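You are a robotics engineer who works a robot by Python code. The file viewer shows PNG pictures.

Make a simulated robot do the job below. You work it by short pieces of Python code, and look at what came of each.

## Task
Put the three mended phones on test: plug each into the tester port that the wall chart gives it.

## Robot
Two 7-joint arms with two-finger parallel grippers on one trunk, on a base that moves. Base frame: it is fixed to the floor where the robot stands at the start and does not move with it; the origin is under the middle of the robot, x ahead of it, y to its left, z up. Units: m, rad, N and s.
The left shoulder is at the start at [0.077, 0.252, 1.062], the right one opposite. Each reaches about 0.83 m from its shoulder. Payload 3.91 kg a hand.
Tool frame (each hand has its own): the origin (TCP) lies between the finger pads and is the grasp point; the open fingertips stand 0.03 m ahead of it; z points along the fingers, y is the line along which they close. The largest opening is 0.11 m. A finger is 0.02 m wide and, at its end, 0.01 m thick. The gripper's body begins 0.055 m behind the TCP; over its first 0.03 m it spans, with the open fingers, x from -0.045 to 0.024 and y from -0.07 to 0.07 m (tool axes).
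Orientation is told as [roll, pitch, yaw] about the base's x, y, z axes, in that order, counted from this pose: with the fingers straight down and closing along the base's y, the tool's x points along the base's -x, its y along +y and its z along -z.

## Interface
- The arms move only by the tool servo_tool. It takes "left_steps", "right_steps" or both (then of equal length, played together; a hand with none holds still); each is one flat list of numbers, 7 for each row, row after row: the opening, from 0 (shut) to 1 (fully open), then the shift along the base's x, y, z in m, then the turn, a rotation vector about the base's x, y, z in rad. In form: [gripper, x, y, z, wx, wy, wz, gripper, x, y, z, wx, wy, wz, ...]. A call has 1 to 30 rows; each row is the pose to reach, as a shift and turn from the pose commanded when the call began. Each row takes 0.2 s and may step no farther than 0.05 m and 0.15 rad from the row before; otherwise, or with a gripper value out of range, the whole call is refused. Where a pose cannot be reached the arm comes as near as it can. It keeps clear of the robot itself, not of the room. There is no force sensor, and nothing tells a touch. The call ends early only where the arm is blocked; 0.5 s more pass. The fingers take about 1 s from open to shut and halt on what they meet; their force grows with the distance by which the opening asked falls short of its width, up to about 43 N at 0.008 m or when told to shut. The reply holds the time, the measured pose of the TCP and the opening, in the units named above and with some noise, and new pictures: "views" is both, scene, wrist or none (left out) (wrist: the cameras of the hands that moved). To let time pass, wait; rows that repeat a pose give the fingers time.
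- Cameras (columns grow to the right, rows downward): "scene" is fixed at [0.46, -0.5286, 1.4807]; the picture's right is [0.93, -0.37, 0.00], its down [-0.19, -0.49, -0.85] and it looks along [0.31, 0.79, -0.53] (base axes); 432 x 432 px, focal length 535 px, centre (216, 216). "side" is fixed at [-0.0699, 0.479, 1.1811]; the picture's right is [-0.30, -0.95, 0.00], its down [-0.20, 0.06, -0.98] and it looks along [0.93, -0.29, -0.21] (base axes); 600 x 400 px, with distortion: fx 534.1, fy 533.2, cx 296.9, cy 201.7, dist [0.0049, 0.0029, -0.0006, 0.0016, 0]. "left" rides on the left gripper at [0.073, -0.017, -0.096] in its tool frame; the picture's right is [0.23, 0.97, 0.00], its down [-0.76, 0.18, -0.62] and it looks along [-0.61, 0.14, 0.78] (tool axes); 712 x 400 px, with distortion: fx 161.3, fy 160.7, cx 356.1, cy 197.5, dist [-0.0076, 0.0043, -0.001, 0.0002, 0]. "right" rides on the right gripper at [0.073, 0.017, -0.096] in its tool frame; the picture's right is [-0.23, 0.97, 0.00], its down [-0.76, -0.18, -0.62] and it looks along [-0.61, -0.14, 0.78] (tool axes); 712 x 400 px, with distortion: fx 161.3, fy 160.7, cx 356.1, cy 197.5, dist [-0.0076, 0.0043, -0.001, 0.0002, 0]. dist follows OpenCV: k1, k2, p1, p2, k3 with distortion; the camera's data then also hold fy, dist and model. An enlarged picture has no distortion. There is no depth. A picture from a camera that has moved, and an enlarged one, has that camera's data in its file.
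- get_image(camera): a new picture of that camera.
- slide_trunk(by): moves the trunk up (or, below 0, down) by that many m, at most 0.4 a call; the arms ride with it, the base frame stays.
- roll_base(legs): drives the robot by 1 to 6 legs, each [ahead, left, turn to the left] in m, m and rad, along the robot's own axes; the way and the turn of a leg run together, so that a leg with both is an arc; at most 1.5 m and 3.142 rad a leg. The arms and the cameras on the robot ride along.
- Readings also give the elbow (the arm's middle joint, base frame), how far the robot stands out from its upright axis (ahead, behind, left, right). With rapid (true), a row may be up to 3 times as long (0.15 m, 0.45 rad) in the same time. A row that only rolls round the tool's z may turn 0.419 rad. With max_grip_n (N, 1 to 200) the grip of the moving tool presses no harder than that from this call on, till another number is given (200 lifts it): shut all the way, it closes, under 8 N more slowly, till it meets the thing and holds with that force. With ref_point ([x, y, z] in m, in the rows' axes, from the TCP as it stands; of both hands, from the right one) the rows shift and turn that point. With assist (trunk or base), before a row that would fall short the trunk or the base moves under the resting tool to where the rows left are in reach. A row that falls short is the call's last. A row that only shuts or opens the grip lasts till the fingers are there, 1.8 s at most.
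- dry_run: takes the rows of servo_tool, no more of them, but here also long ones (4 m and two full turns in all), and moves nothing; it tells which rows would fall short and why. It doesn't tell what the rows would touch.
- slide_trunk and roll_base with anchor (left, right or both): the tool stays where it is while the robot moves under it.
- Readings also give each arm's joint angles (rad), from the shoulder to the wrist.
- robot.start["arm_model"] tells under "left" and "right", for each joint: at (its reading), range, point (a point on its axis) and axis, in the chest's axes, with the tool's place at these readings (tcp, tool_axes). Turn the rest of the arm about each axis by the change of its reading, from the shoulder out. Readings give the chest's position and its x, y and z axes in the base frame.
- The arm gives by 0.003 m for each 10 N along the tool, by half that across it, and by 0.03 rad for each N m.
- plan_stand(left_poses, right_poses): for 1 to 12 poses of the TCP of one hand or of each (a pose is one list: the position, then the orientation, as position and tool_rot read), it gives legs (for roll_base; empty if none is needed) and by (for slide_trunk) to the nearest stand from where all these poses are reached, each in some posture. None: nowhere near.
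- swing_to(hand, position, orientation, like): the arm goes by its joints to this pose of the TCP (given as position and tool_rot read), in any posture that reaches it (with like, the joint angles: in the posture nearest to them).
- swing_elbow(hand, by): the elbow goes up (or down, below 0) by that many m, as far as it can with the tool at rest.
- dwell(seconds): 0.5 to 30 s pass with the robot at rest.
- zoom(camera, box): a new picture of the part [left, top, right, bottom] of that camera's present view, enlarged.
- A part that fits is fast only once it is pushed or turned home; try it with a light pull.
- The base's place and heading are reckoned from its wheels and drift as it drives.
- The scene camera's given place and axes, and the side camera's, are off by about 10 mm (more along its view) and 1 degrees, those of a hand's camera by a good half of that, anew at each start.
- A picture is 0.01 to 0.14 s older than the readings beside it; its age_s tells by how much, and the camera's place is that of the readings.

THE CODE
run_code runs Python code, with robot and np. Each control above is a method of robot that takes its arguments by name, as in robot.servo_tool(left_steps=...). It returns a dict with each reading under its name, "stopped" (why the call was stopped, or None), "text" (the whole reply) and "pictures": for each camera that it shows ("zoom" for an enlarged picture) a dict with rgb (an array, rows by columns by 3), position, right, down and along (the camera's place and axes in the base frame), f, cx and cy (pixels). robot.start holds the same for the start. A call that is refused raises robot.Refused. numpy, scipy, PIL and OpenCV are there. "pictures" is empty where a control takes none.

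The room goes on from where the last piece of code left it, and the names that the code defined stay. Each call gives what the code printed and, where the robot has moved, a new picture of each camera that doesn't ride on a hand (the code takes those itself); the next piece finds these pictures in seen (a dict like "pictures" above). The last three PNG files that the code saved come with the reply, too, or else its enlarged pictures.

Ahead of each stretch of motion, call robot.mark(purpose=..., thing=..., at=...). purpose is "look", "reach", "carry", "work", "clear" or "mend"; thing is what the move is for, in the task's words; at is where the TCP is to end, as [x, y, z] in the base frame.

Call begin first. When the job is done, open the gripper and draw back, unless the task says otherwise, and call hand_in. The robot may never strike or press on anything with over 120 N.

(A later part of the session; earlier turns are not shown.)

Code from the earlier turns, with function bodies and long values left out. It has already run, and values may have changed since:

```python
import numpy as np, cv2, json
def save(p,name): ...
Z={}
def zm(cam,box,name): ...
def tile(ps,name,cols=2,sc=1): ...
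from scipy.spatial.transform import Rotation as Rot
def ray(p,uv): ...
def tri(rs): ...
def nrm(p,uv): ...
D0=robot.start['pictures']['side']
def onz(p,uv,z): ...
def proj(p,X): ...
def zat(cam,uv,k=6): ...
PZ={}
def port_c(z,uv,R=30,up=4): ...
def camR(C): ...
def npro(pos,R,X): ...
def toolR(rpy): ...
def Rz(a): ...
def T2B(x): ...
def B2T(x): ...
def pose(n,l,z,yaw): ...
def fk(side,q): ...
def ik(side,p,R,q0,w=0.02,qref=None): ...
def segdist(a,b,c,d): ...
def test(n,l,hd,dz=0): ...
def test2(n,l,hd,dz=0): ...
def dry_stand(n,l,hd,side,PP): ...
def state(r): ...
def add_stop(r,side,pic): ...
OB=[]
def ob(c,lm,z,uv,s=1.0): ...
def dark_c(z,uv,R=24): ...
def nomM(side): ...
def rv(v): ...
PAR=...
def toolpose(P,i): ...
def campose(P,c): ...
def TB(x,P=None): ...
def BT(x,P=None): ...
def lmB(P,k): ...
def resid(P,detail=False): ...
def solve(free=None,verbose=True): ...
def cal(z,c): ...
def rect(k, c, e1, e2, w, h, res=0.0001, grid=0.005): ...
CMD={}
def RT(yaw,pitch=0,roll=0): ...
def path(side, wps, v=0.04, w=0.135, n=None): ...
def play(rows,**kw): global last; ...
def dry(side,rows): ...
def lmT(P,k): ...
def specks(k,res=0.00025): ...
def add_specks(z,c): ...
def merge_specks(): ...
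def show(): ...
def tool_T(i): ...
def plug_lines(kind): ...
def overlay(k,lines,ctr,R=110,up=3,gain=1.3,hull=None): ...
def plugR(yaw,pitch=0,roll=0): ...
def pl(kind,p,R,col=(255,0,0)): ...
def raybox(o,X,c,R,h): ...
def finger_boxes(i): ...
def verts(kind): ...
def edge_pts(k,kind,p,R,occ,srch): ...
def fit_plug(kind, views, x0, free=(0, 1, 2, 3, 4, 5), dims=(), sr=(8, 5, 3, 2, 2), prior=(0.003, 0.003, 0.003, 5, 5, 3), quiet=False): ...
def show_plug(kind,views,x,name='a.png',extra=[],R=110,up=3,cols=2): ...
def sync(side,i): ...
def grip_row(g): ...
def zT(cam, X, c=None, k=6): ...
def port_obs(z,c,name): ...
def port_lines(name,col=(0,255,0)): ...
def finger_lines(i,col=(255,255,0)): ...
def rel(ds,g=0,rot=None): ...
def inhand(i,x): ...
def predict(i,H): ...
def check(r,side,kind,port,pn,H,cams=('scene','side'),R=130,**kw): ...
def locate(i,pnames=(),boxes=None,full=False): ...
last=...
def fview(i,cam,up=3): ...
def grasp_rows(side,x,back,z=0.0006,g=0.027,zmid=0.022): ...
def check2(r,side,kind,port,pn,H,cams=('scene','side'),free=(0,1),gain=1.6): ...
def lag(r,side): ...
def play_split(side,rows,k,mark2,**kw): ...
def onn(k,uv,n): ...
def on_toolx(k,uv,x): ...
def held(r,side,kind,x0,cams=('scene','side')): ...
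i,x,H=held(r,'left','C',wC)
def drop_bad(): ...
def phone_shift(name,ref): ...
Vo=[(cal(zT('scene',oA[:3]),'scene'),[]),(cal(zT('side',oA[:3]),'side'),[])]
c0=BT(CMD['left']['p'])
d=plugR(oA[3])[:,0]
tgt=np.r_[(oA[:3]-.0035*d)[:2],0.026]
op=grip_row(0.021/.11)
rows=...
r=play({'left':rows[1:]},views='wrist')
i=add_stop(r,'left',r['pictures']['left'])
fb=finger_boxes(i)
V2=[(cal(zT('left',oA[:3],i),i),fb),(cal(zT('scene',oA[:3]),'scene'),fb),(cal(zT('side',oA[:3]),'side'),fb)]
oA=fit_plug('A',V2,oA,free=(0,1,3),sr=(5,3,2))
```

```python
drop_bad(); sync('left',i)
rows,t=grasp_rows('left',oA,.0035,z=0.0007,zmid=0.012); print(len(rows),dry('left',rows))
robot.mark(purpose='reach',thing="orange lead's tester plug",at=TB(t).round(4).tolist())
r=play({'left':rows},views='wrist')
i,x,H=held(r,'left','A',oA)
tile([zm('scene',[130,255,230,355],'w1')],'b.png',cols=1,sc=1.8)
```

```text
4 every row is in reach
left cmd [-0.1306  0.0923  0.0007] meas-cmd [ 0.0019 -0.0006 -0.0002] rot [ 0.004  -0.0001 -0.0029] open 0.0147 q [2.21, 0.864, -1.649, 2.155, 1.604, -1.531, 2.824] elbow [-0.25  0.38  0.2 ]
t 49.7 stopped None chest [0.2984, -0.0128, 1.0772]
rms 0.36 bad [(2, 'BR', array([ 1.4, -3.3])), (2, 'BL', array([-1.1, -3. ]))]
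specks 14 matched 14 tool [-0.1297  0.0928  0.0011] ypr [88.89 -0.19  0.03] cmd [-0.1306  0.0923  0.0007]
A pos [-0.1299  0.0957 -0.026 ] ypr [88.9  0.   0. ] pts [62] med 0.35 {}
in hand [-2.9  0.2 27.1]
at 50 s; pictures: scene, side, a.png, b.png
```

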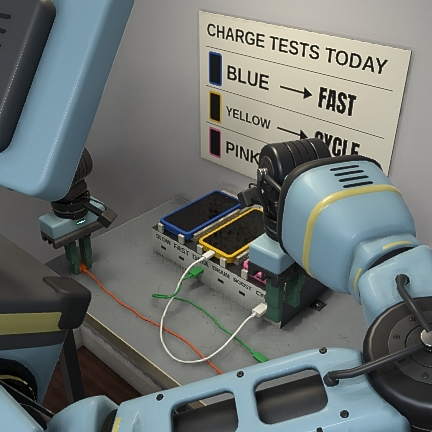

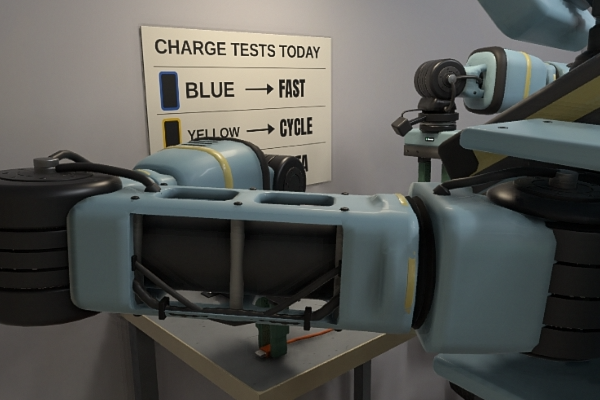

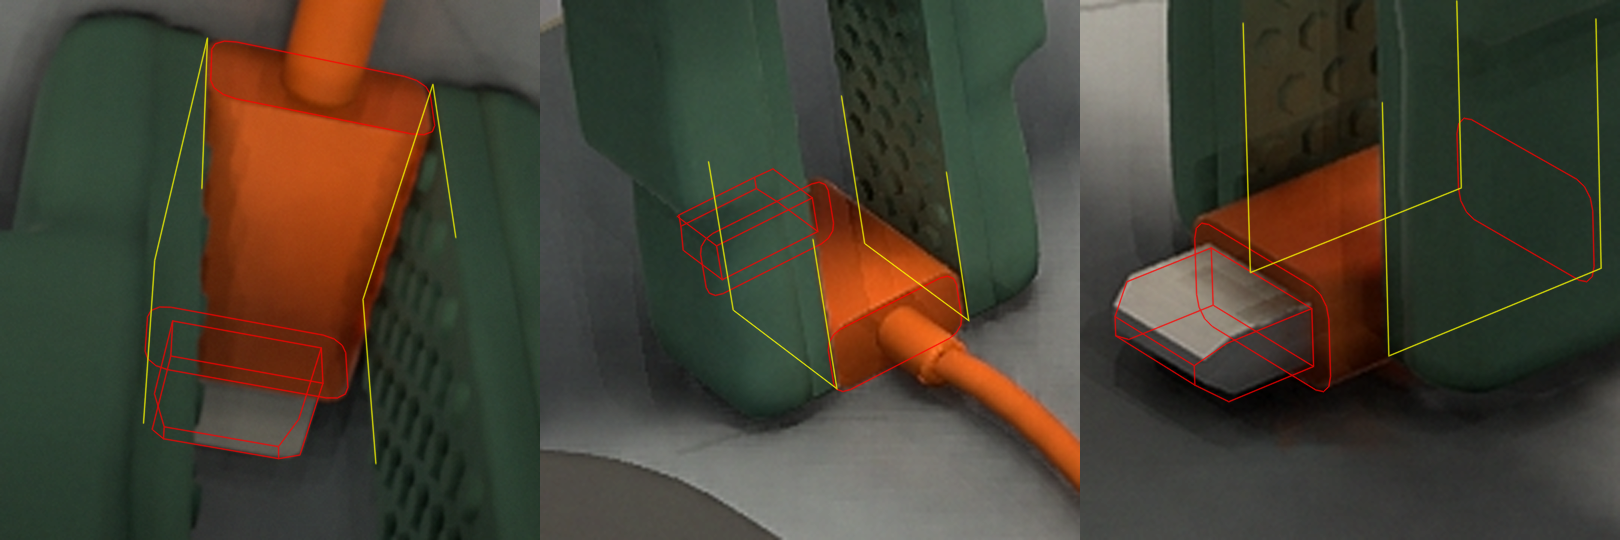

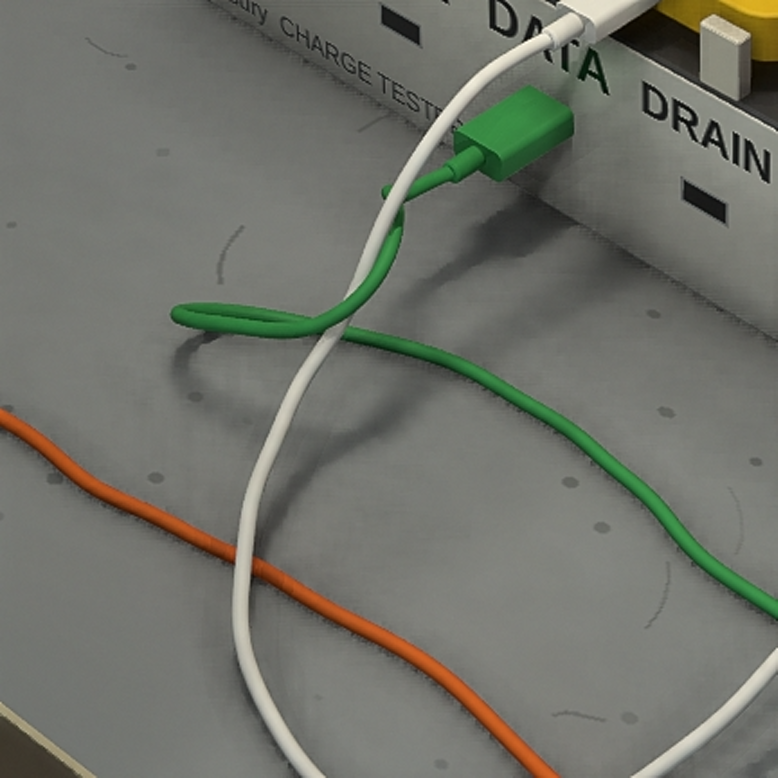

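```python
HL=H; iL=i
g=robot.get_image(camera='right')['pictures']['right']
j=add_stop(last,'right',g); locate(j,[])
Vc=[(cal(zT('right',[-.136,-.31,-.027],j),j),[])]
oC=fit_plug('C',Vc+[(cal(Z['p3'],'scene'),[])],[-.1385,-.311,-.0265,-92,0,0],free=(0,1,3),sr=(10,6,4,3,2))
oC=fit_plug('C',Vc,oC,free=(0,1,3),sr=(4,3,2))
Vg=[(cal(zT('right',[-.074,-.293,-.027],j),j),[]),(cal(zT('scene',[-.074,-.293,-.027]),'scene'),[])]
gC=fit_plug('C',Vg[:1],[-.076,-.294,-.0265,-90,0,0],free=(0,1,3),sr=(10,6,4,3,2))
tile([overlay(Vc[0][0],pl('C',oC[:3],plugR(*oC[3:])),oC[:3],R=100,up=2)]+[overlay(k,pl('C',gC[:3],plugR(*gC[3:])),gC[:3],R=100,up=2) for k,_ in Vg],'a.png',cols=3)
ks=cal(zm('scene',[60,220,290,400],'w1'),'scene')
tile([rect(ks,[-.1,-.12,-.028],[0,-1,0],[-1,0,0],.5,.25,res=.0004,grid=.05),g],'b.png',cols=1)
```

```text
rms 0.35 bad [(2, 'BR', array([ 1.4, -3.3])), (2, 'BL', array([-1.1, -3. ]))]
specks 15 matched 12 tool [-0.0745 -0.3361  0.1209] ypr [-88.07  -0.19  -0.03] cmd [-0.0743 -0.335   0.1199]
C pos [-0.1375 -0.3115 -0.0265] ypr [-91.1   0.    0. ] pts [103, 94] med 0.32 {}
C pos [-0.1375 -0.3115 -0.0265] ypr [-91.   0.   0.] pts [102] med 0.17 {}
C pos [-0.075  -0.2968 -0.0265] ypr [-81.4   0.    0. ] pts [73] med 0.5 {}
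at 50 s; pictures: a.png, b.png
```

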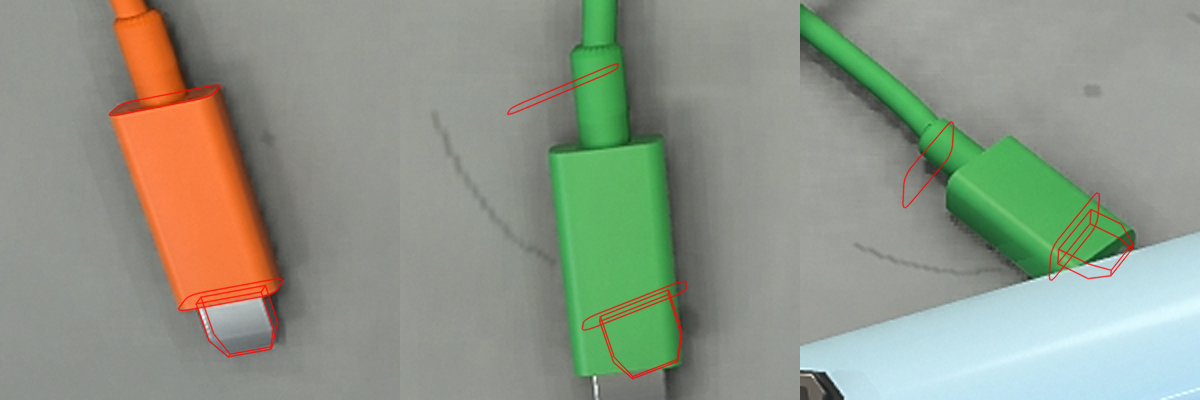

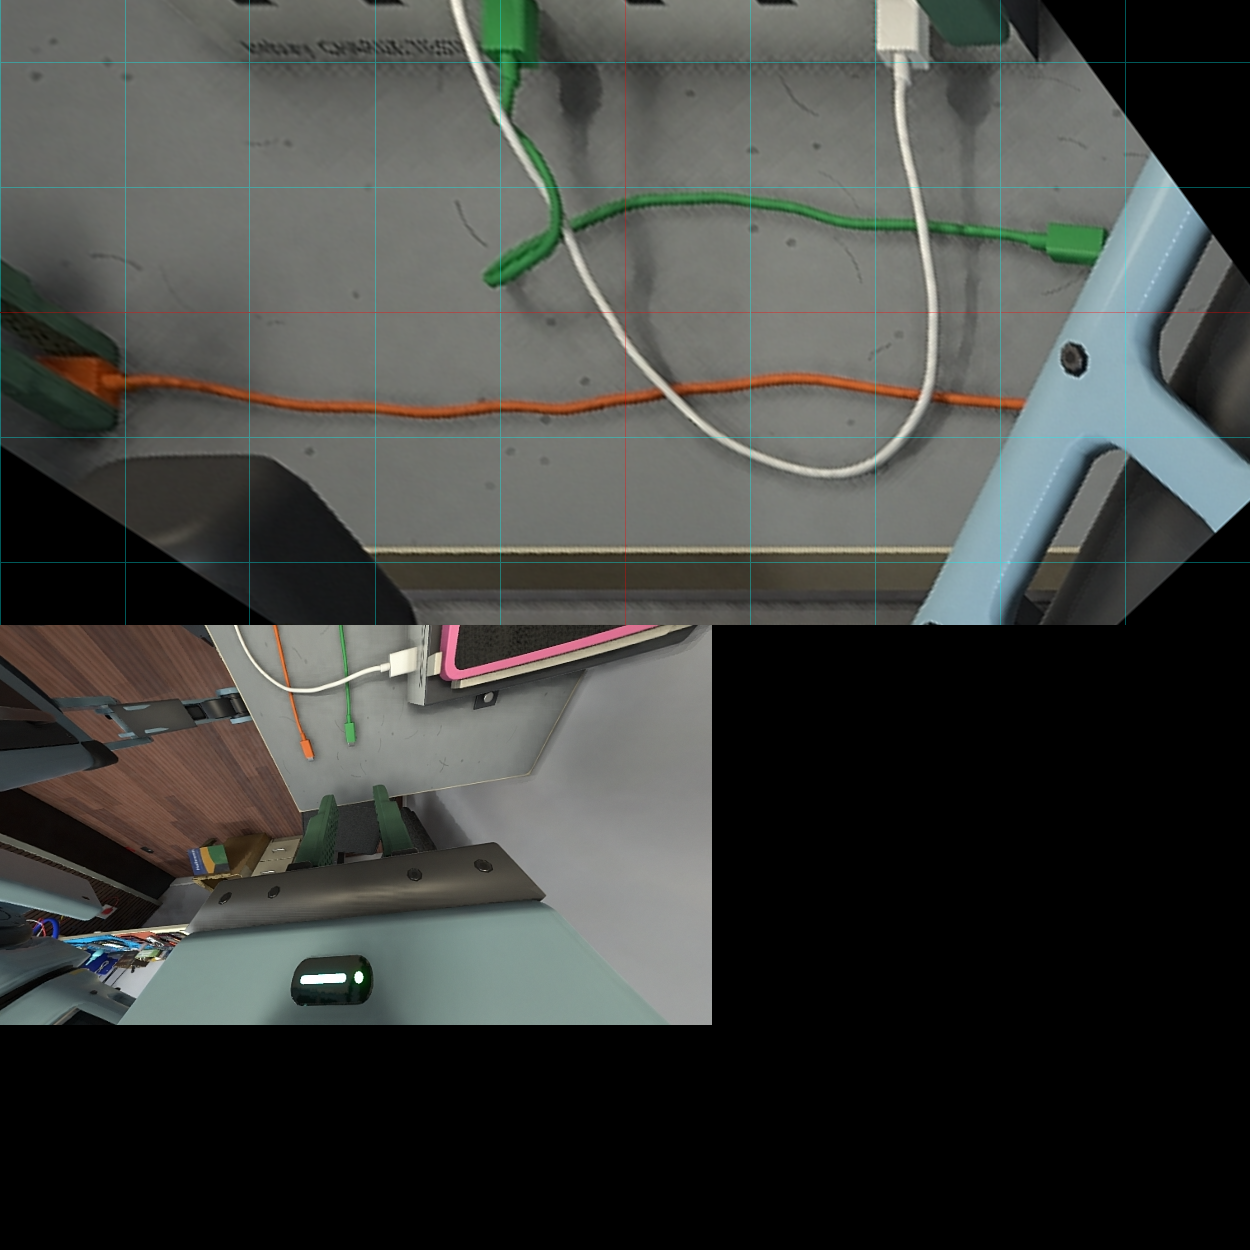

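```python
sync('right',j)
d=plugR(oC[3])[:,0]; tgt=np.r_[(oC[:3]-.005*d)[:2],0.024]
rows=path('right',[([-0.122,-0.313,0.07],RT(-90.5),.03),(tgt,RT(oC[3]),.028)],v=.032)
print(len(rows),dry('right',rows))
def dry_poses(side,wps):
    c=CMD[side]; return dry(side,[np.r_[0,TB(p)-c['p'],Rot.from_matrix(R@c['R'].T).as_rotvec()] for p,R in wps])
print(dry_poses('right',[(tgt,RT(-91)),([-.215,-.285,.015],RT(-98)),([-.21,-.275,.07],RT(-90)),([-.15,-.29,.10],RT(-60))]))
print(dry_poses('left',[([-.15,.11,.015],RT(81)),([-.15,.09,.07],RT(70))]))
robot.mark(purpose='reach',thing="orange lead's phone plug",at=TB(tgt).round(4).tolist())
r=play({'right':rows},views='wrist')
j=add_stop(r,'right',r['pictures']['right']); locate(j,[],boxes=[[180,0,358,100],[356,0,534,100],[150,90,328,190],[384,90,562,190]])
fb=finger_boxes(j)
V2=[(cal(zT('right',oC[:3],j),j),fb),(cal(zT('scene',oC[:3]),'scene'),fb)]
oC=fit_plug('C',V2[:1],oC,free=(0,1,3),sr=(5,3,2))
show_plug('C',V2,oC,R=130,up=2,cols=3,extra=finger_lines(j))
```

```text
6 every row is in reach
every row is in reach
every row is in reach
right cmd [-0.1374 -0.3065  0.024 ] meas-cmd [-0.0009  0.0001  0.0004] rot [-0.0019  0.004   0.0026] open 0.0279 q [2.44, 0.857, -1.841, 2.201, -1.419, 1.429, -0.234] elbow [-0.24 -0.59  0.25]
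t 51.5 stopped None chest [0.2984, -0.0124, 1.08]
rms 0.35 bad [(2, 'BR', array([ 1.4, -3.3])), (2, 'BL', array([-1.1, -3. ]))]
specks 11 matched 11 tool [-0.138  -0.3061  0.0255] ypr [-90.83  -0.07  -0.26] cmd [-0.1374 -0.3065  0.024 ]
C pos [-0.1375 -0.3116 -0.0265] ypr [-91.1   0.    0. ] pts [134] med 0.21 {}
at 52 s; pictures: scene, side, a.png
```

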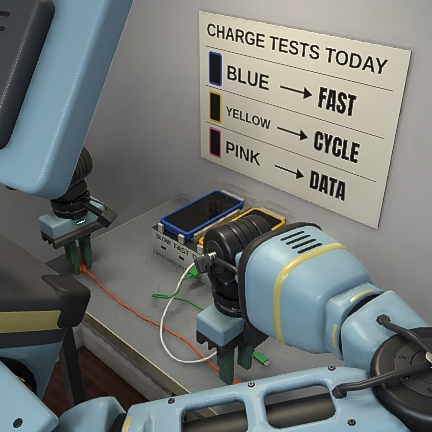

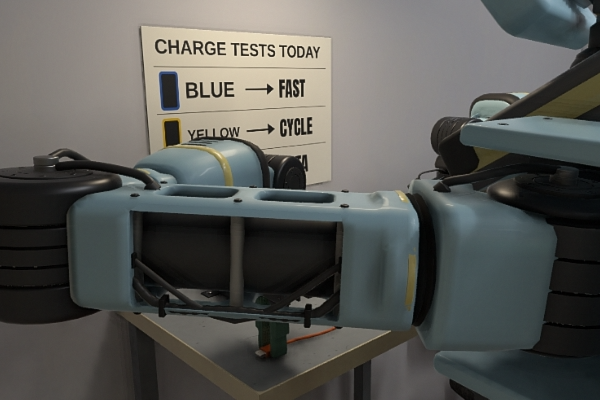

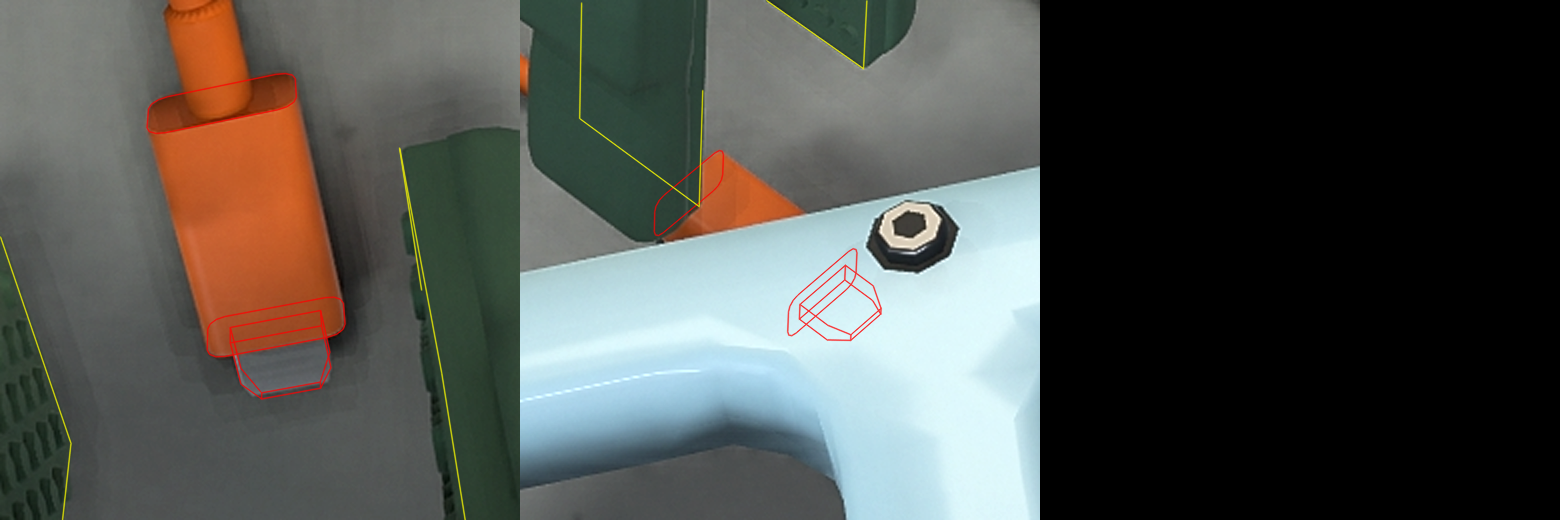

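```python
sync('right',j)
rows,t=grasp_rows('right',oC,.005,z=0.0004,zmid=0.011,g=0.023); print(len(rows),dry('right',rows))
robot.mark(purpose='reach',thing="orange lead's phone plug",at=TB(t).round(4).tolist())
r=play({'right':rows},views='wrist')
j,x,HR=held(r,'right','C',oC,cams=('scene',))
print('left now',BT(r['left_position']).round(4),BT(CMD['left']['p']).round(4))
```

```text
4 every row is in reach
right cmd [-0.1374 -0.3066  0.0004] meas-cmd [ 0.0007 -0.0001 -0.0005] rot [ 0.001  -0.     -0.0003] open 0.011 q [2.388, 0.857, -1.866, 2.206, -1.489, 1.391, -0.218] elbow [-0.24 -0.59  0.24]
t 53.0 stopped None chest [0.2985, -0.0125, 1.08]
rms 0.35 bad [(2, 'BR', array([ 1.4, -3.3])), (2, 'BL', array([-1.1, -3. ]))]
specks 8 matched 8 tool [-0.1372 -0.3068  0.0002] ypr [-91.16   0.12  -0.05] cmd [-0.1374 -0.3066  0.0004]
C pos [-0.1372 -0.3119 -0.0265] ypr [-91.2   0.    0. ] pts [36] med 0.14 {}
in hand [-5.1  0.1 26.6]
left now [-0.1287  0.0917  0.0005] [-0.1306  0.0923  0.0007]
at 53 s; pictures: scene, side, a.png
```

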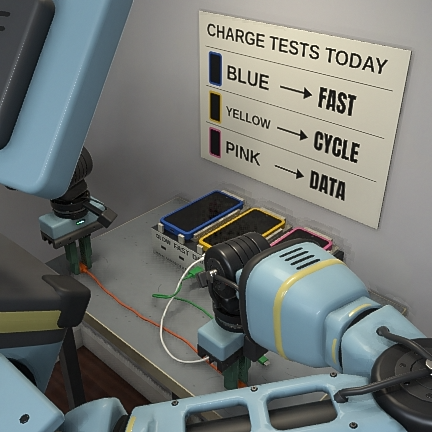

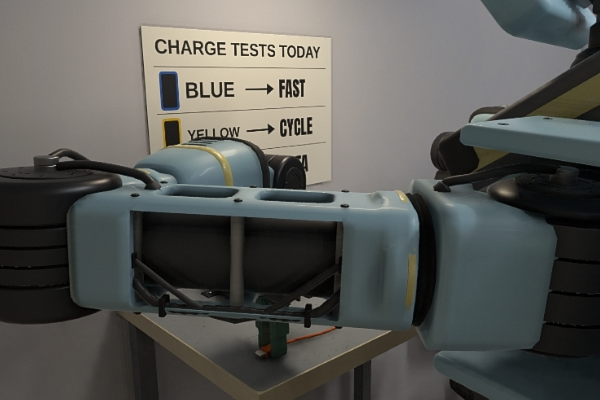

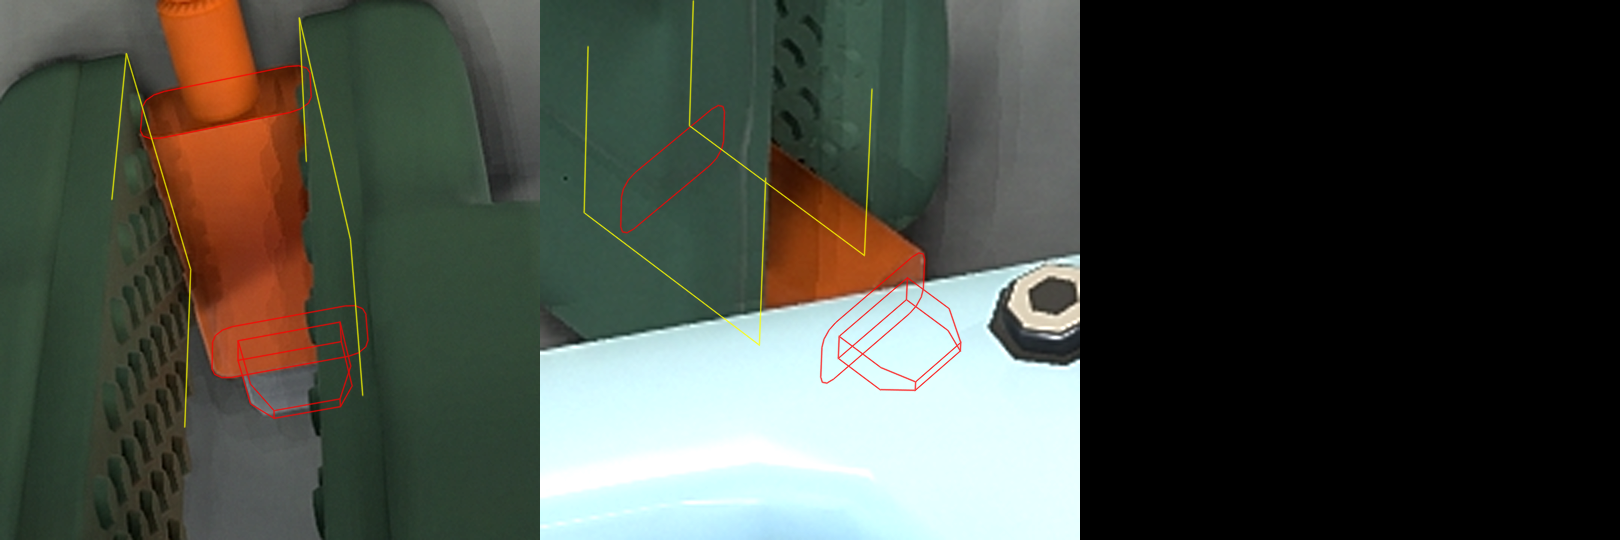

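```python
sync('left',iL); sync('right',j)
N=6
rl=path('left',[([-.133,.094,.008],RT(88),0),([-.155,.110,.02],RT(81),0)],v=.03,n=N)
tr=[-.218,-.283,.02]
rr=path('right',[([-.146,-.304,.008],RT(-92),0),(tr,RT(-99),0)],v=.03,n=N)
D=np.linalg.norm((CMD['left']['p']+rl[:,1:4])-(CMD['right']['p']+rr[:,1:4]),axis=1); print(D.round(4))
t=robot.dry_run(left_steps=rl.ravel().tolist(),right_steps=rr.ravel().tolist())['text']; print(t)
if D.max()<0.4015 and 'every row' in t:
    robot.mark(purpose='carry',thing="orange lead, out from under the white loop",at=TB(tr).round(4).tolist())
    r=play({'left':rl,'right':rr},views='wrist')
    tile([r['pictures']['left'],r['pictures']['right']],'a.png',cols=1,sc=1.6)
```

```text
[0.3981 0.3959 0.3953 0.3959 0.3972 0.398 ]
every row is in reach
left cmd [-0.155  0.11   0.02 ] meas-cmd [-0.0009 -0.0016 -0.0006] rot [-0.0008  0.0011  0.0041] open 0.0147 q [2.231, 0.949, -1.62, 2.251, 1.642, -1.56, 2.702] elbow [-0.27  0.39  0.21]
right cmd [-0.218 -0.283  0.02 ] meas-cmd [-0.0002 -0.0007 -0.0005] rot [-0.0034 -0.0025  0.0027] open 0.011 q [2.461, 0.826, -1.84, 2.464, -1.445, 1.389, 0.199] elbow [-0.24 -0.59  0.26]
t 54.7 stopped None chest [0.2983, -0.0125, 1.0805]
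at 55 s; pictures: scene, side, a.png
```

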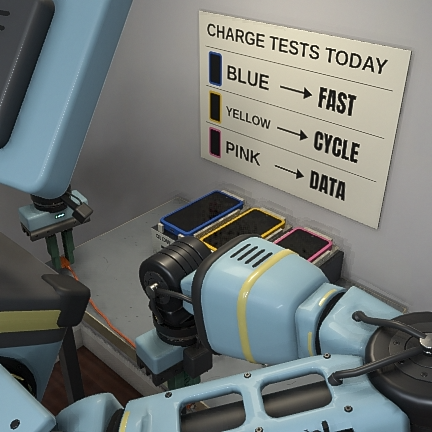

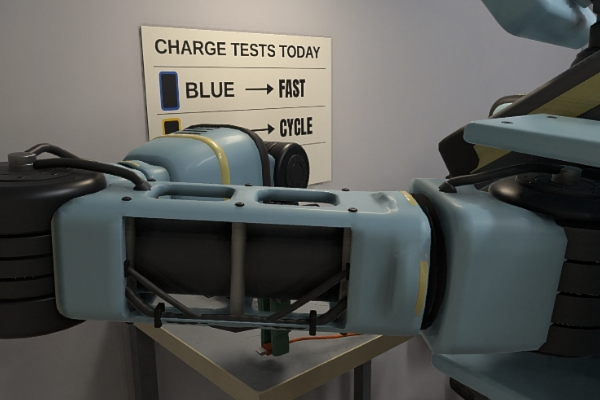

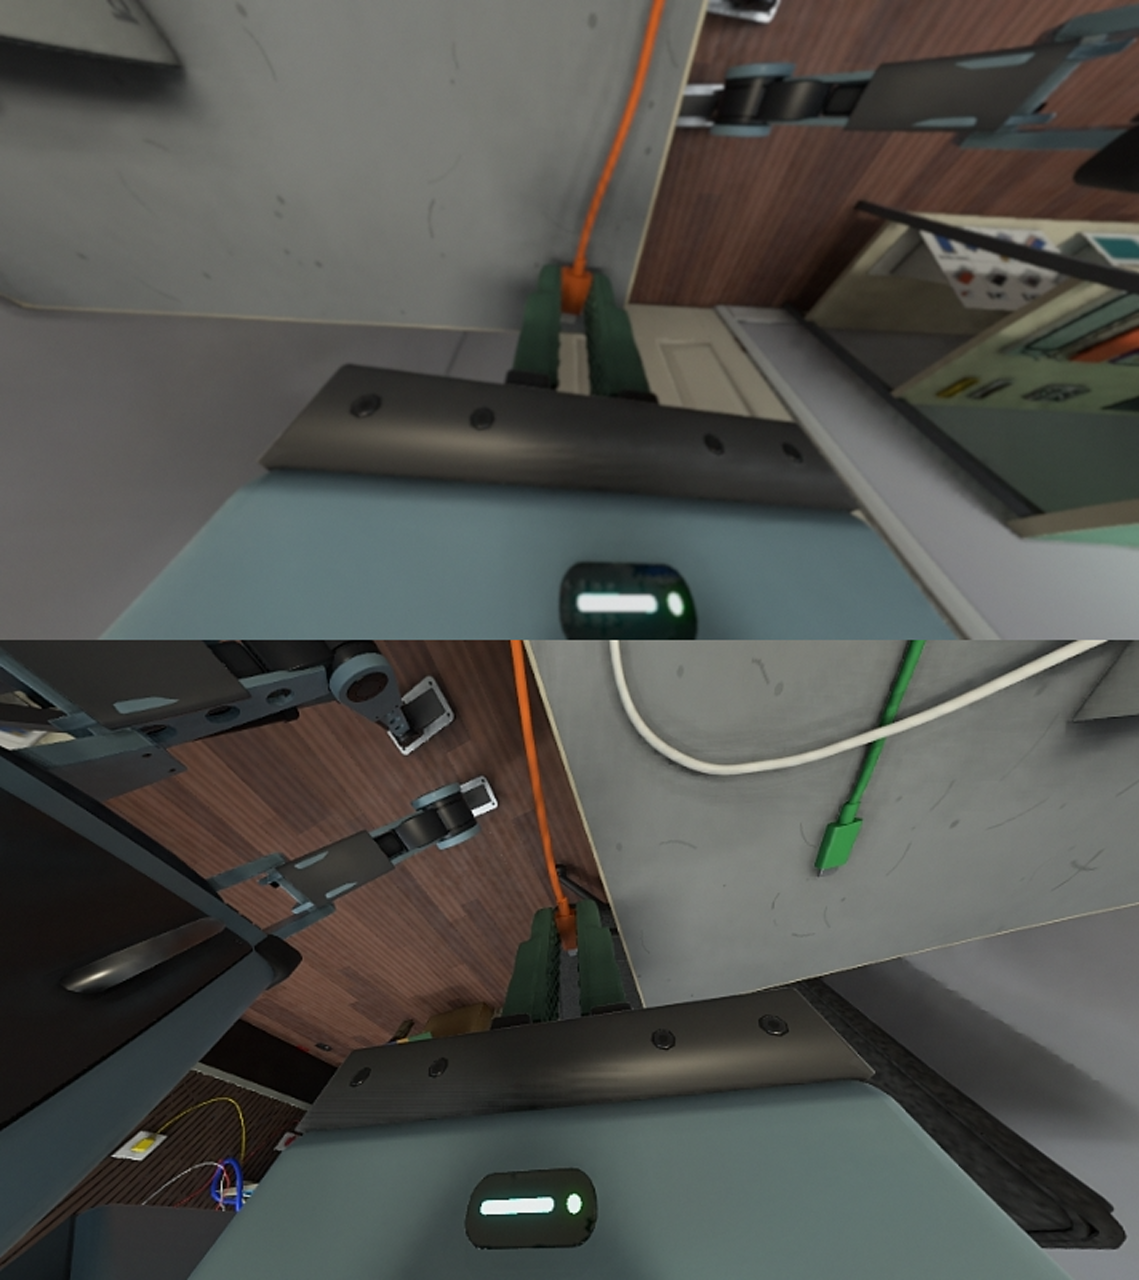

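```python
tgt=[-0.030,-0.0503,0.0268]
rl=path('left',[([-.145,.085,.05],RT(72),0),([-0.10,0.0,0.06],RT(30),0),([-0.058,-0.045,0.037],RT(5),0),(tgt,RT(0),0)],v=0.03,w=0.12)
rr=path('right',[([-.212,-.283,.06],RT(-92),0),([-.165,-.275,.11],RT(-60),0)],n=len(rl))
D=np.linalg.norm((CMD['left']['p']+rl[:,1:4])-(CMD['right']['p']+rr[:,1:4]),axis=1); print(D.round(3))
t=robot.dry_run(left_steps=rl.ravel().tolist(),right_steps=rr.ravel().tolist())['text']; print(len(rl),t)
if D.max()<0.400 and 'every row' in t:
    robot.mark(purpose='carry',thing="orange lead's plug to the FAST port",at=TB(tgt).round(4).tolist())
    r=play({'left':rl,'right':rr},views='wrist')
    i,x,V=check2(r,'left','A','FAST',['SLOW','DRAIN','BOOST','pink'],HL)
    tile([r['pictures']['left'],r['pictures']['right']],'b.png',cols=1,sc=1.4)
```

```text
[0.39  0.375 0.361 0.348 0.335 0.324 0.313 0.302 0.292 0.282 0.274 0.268 0.271 0.275]
14 every row is in reach
left cmd [-0.03   -0.0503  0.0268] meas-cmd [ 0.0005 -0.0029 -0.0004] rot [ 0.002  -0.003   0.0058] open 0.0147 q [2.194, 0.337, -1.574, 1.583, 1.632, -1.59, 1.23] elbow [-0.17  0.22  0.21]
right cmd [-0.165 -0.275  0.11 ] meas-cmd [ 0.0007  0.0006 -0.0016] rot [ 0.0027 -0.0007 -0.001 ] open 0.011 q [2.541, 0.785, -1.653, 2.21, -1.211, 1.566, -0.663] elbow [-0.24 -0.58  0.29]
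t 58.0 stopped None chest [0.2981, -0.011, 1.0777]
   SLOW [ 0.  -0.2  0. ] 11.9 5.7 True
   DRAIN [0.  1.2 0.3] 10.5 5.7 False
   BOOST [0.  0.1 0.6] 13.3 5.8 True
   pink [0.  0.3 0.3] 9.7 3.8 True
rms 0.37 bad [(2, 'BR', array([ 1.4, -3.3])), (2, 'BL', array([-1.1, -3. ])), (28, 'SLOW', array([-3.8, -1. ]))]
specks 13 matched 13 tool [-0.0297 -0.0526  0.0266] ypr [ 0.2  -0.07  0.14] cmd [-0.03   -0.0503  0.0268]
A pos [-0.0268 -0.0523 -0.0006] ypr [0.2 0.1 0.1] pts [61] med 0.22 {}
tip-port mm [-5.3 -2.2 -0.6] face-port [-14.8  -2.2  -0.6] in hand [-2.8  0.2 27.1]
at 58 s; pictures: scene, side, a.png, b.png
```

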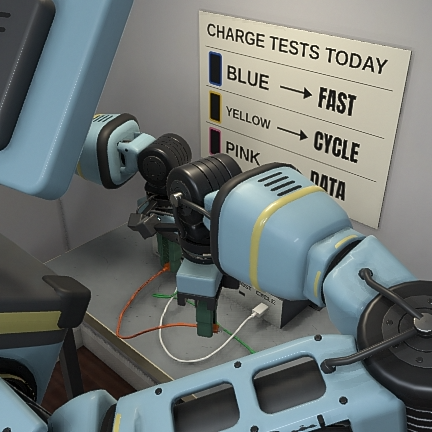

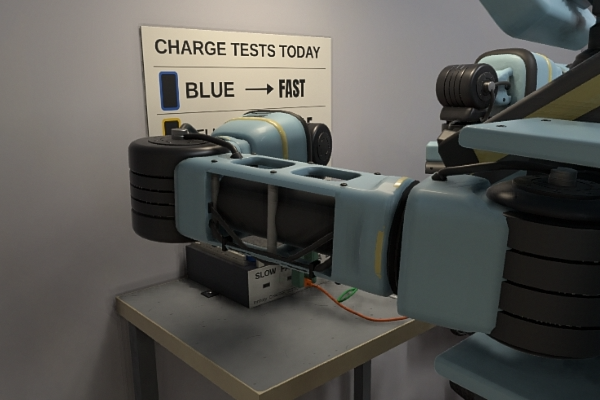

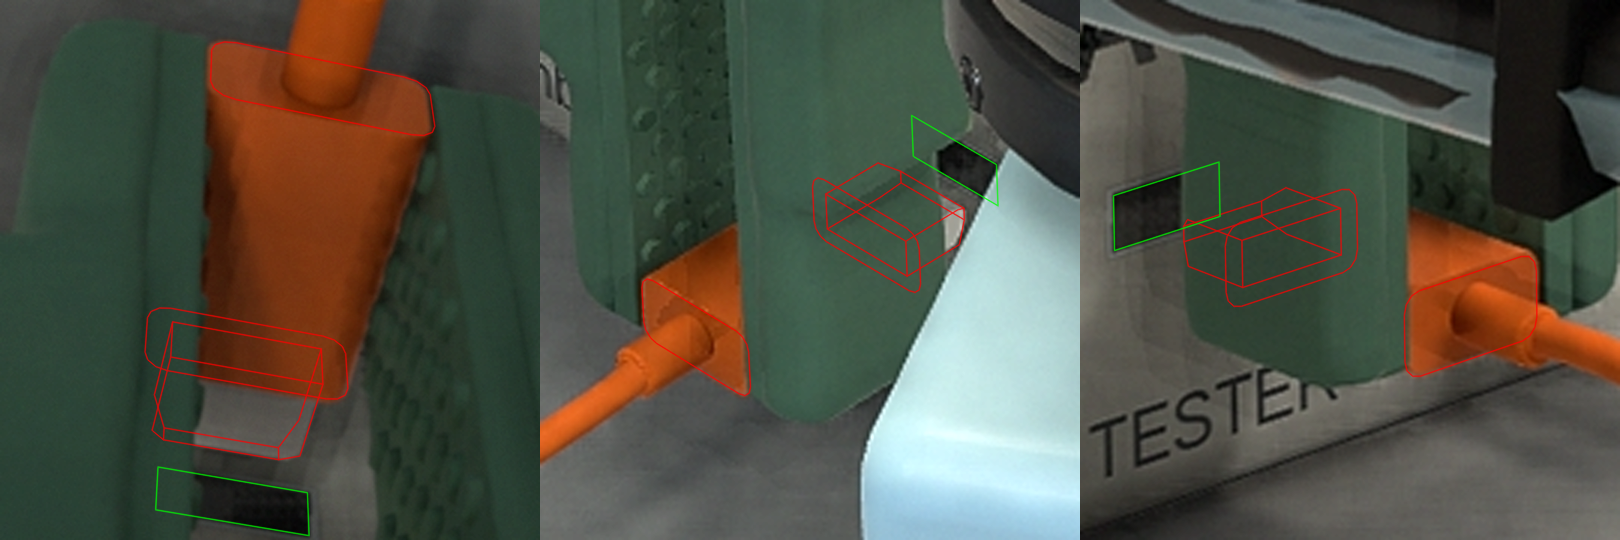

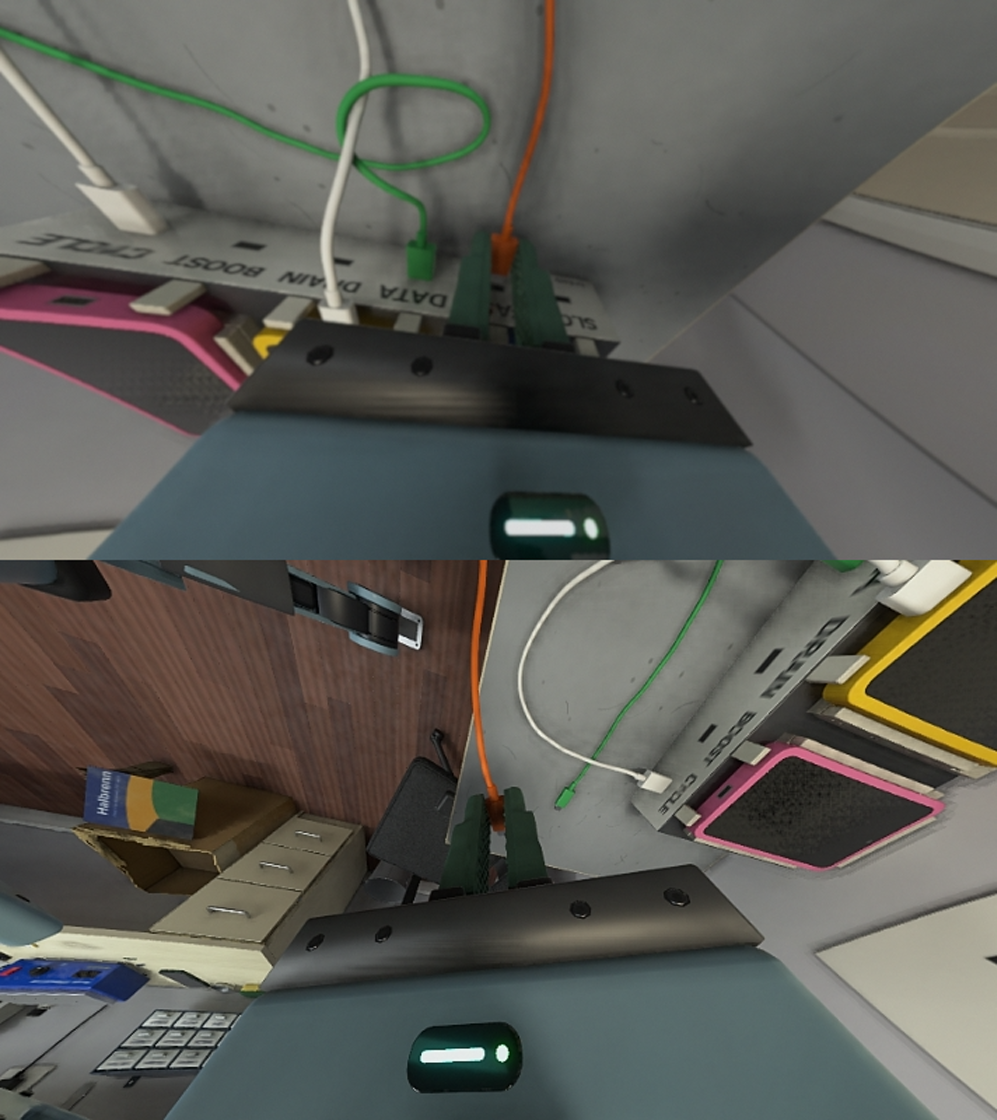

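```python
OB[:]=[o for o in OB if not(o[0]==28 and o[1]=='SLOW')]
robot.mark(purpose='work',thing="orange lead's plug into the FAST port",at=TB([-0.0146,-0.0501,0.027]).round(4).tolist())
r=play({'left':rel([[.0015,.0021,.0004],[.004,.0021,.0004],[.007,.0021,.0004],[.0098,.0021,.0004]])},views='wrist')
i,x,V=check2(r,'left','A','FAST',['BOOST','pink'],HL)
if x[0]+.0215>0.0018:
    r=play({'left':rel([[.003,0,0],[.006,0,-.0002],[.009,0,-.0004],[.0112,0,-.0005]])},views='wrist')
    i,x,V=check2(r,'left','A','FAST',['BOOST','pink'],HL)
```

```text
left cmd [-0.0202 -0.0482  0.0272] meas-cmd [-0.0006 -0.0019 -0.0006] rot [0.003  0.004  0.0038] open 0.0147 q [2.192, 0.333, -1.573, 1.545, 1.634, -1.595, 1.199] elbow [-0.16  0.22  0.21]
t 59.0 stopped None chest [0.2977, -0.0113, 1.0777]
   BOOST [0.  0.4 0.2] 13.3 5.8 True
rms 0.34 bad [(2, 'BR', array([ 1.4, -3.3])), (2, 'BL', array([-1.1, -3. ]))]
specks 8 matched 8 tool [-0.0214 -0.0496  0.027 ] ypr [0.23 0.25 0.13] cmd [-0.0202 -0.0482  0.0272]
A pos [-0.0187 -0.0494 -0.0001] ypr [0.2 0.4 0.1] pts [44] med 0.39 {}
tip-port mm [ 2.8  0.8 -0.3] face-port [-6.7  0.7 -0.2] in hand [-2.8  0.2 27.1]
left cmd [-0.009  -0.0482  0.0267] meas-cmd [-0.005  -0.0017 -0.0002] rot [ 0.003   0.013  -0.0022] open 0.0147 q [2.189, 0.316, -1.569, 1.496, 1.637, -1.606, 1.161] elbow [-0.16  0.22  0.21]
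t 60.1 stopped None chest [0.2977, -0.0123, 1.078]
   BOOST [ 0.   0.2 -0.2] 13.5 5.9 True
rms 0.34 bad [(2, 'BR', array([ 1.4, -3.3])), (2, 'BL', array([-1.1, -3. ]))]
specks 11 matched 11 tool [-0.014  -0.05    0.0272] ypr [-0.12  0.78  0.3 ] cmd [-0.009  -0.0482  0.0267]
A pos [-0.0117 -0.0496 -0.    ] ypr [-0.1  1.   0.3] pts [16] med 0.05 {}
tip-port mm [ 9.8  0.4 -0.4] face-port [ 0.3  0.4 -0.2] in hand [-2.7  0.2 27.1]
at 60 s; pictures: scene, side, a.png
```

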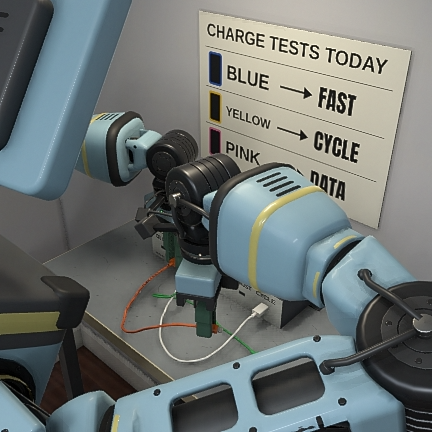

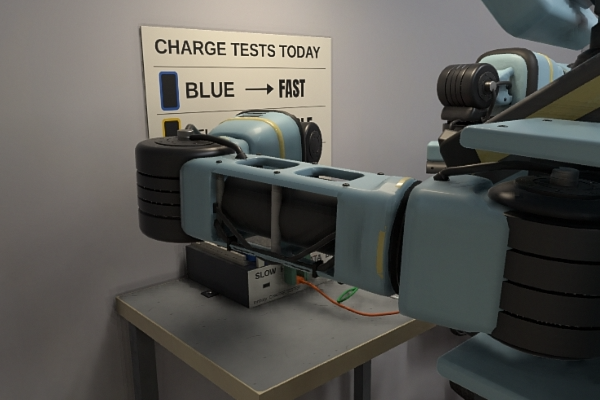

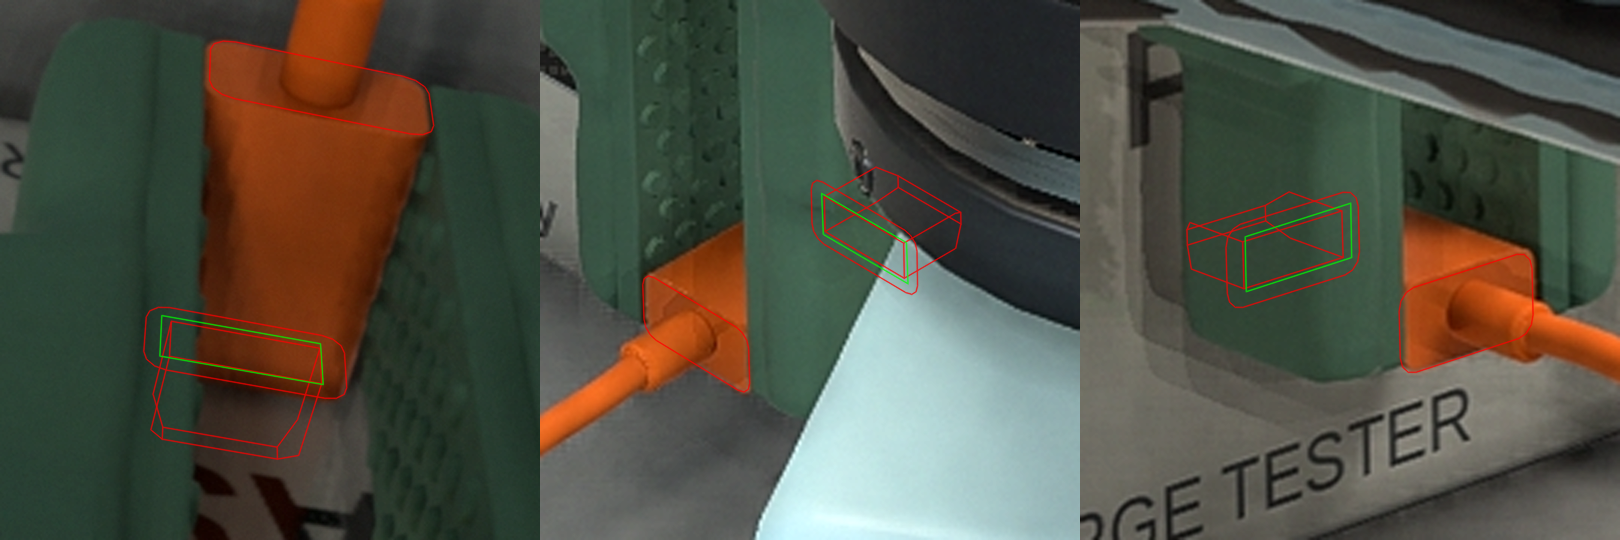

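```python
robot.mark(purpose='work',thing="light pull on the plug in FAST",at=TB([-0.0146,-0.0501,0.027]).round(4).tolist())
r=play({'left':rel([[-.004,-.0002,.0003],[-.0073,-.0003,.0005]])},views='wrist')
i,x,V=check2(r,'left','A','FAST',['BOOST','pink'],HL)
```

```text
left cmd [-0.0163 -0.0485  0.0272] meas-cmd [ 0.0019 -0.0014 -0.001 ] rot [ 0.001  -0.004   0.0008] open 0.0147 q [2.189, 0.326, -1.567, 1.524, 1.623, -1.597, 1.182] elbow [-0.16  0.22  0.21]
t 60.8 stopped None chest [0.2985, -0.0118, 1.0778]
   BOOST [ 0.   0.1 -0.3] 13.5 5.9 True
rms 0.34 bad [(2, 'BR', array([ 1.4, -3.3])), (2, 'BL', array([-1.1, -3. ]))]
specks 10 matched 10 tool [-0.0145 -0.0499  0.0269] ypr [ 0.07 -0.14  0.15] cmd [-0.0163 -0.0485  0.0272]
A pos [-0.0117 -0.0497 -0.0002] ypr [0.1 0.  0.1] pts [17] med 0.07 {}
tip-port mm [ 9.8  0.4 -0.2] face-port [ 0.3  0.4 -0.2] in hand [-2.7  0.2 27.1]
at 61 s; pictures: scene, side, a.png
```

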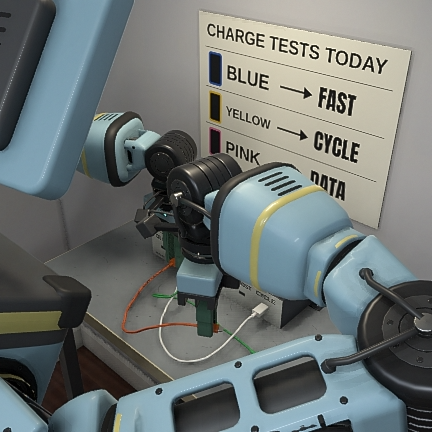

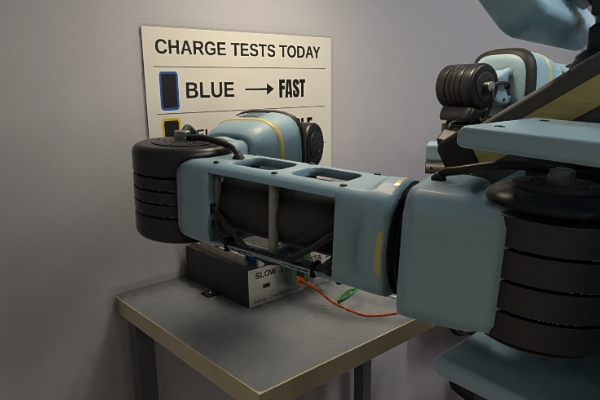

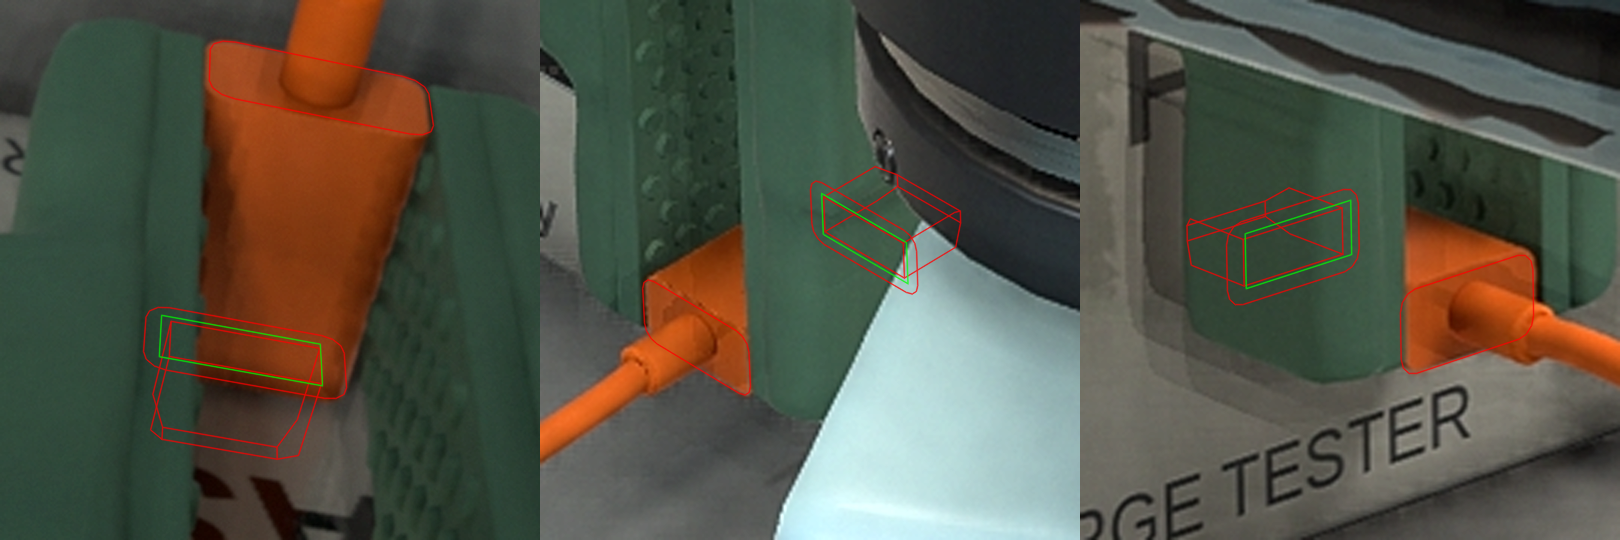

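```python
cpos=np.array(r['chest position']); C=np.array(r['chest axes']).T; q0=np.array(r['left_joint angles'])
for tg in ([-.1,.15,.2],[-.1,.18,.25],[-.08,.15,.28]):
    q,e,m=ik('left',C.T@(TB(tg)-cpos),C.T@RT(10),q0); J=cpos+fk('left',q)[2]@C.T
    print(tg,q.round(2),round(e,4),BT(J[3]).round(2),[round(min(segdist(J[1],J[3],D0['position'],TB(lmT(PAR,k))),segdist(J[3],J[5],D0['position'],TB(lmT(PAR,k)))),2) for k in ('blue','pink')])
c0=BT(CMD['left']['p']); tgt=[-.1,.17,.24]
robot.mark(purpose='clear',thing="orange lead's plug in FAST",at=TB(tgt).round(4).tolist())
op=grip_row(0.026/.11); CMD['left']['g']=0.026/.11
rows=np.vstack([op,path('left',[(c0+[-.003,0,.025],RT(0),.026),([-0.045,0.01,0.12],RT(3),.05),(tgt,RT(10),.08)],v=.045)])
t=dry('left',rows); print(len(rows),t)
if 'every row' in t: r=play({'left':rows},views='wrist'); save(r['pictures']['left'],'a.png')
```

```text
[-0.1, 0.15, 0.2] [ 2.55  0.89 -1.49  1.85  1.95 -1.88  1.19] 0.0 [-0.28  0.38  0.29] [np.float64(0.04), np.float64(0.01)]
[-0.1, 0.18, 0.25] [ 2.65  0.9  -1.48  1.73  2.   -1.99  1.1 ] 0.0 [-0.29  0.38  0.3 ] [np.float64(0.05), np.float64(0.02)]
[-0.08, 0.15, 0.28] [ 2.7   0.76 -1.51  1.58  2.02 -2.    1.09] 0.0 [-0.27  0.35  0.33] [np.float64(0.07), np.float64(0.03)]
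10 every row is in reach
left cmd [-0.1   0.17  0.24] meas-cmd [ 0.0007 -0.0023 -0.0018] rot [ 0.0025 -0.0026  0.0022] open 0.0801 q [2.615, 0.887, -1.473, 1.763, 1.988, -1.965, 1.136] elbow [-0.28  0.38  0.3 ]
t 63.7 stopped None chest [0.2976, -0.0117, 1.0792]
at 64 s; pictures: scene, side, a.png
```

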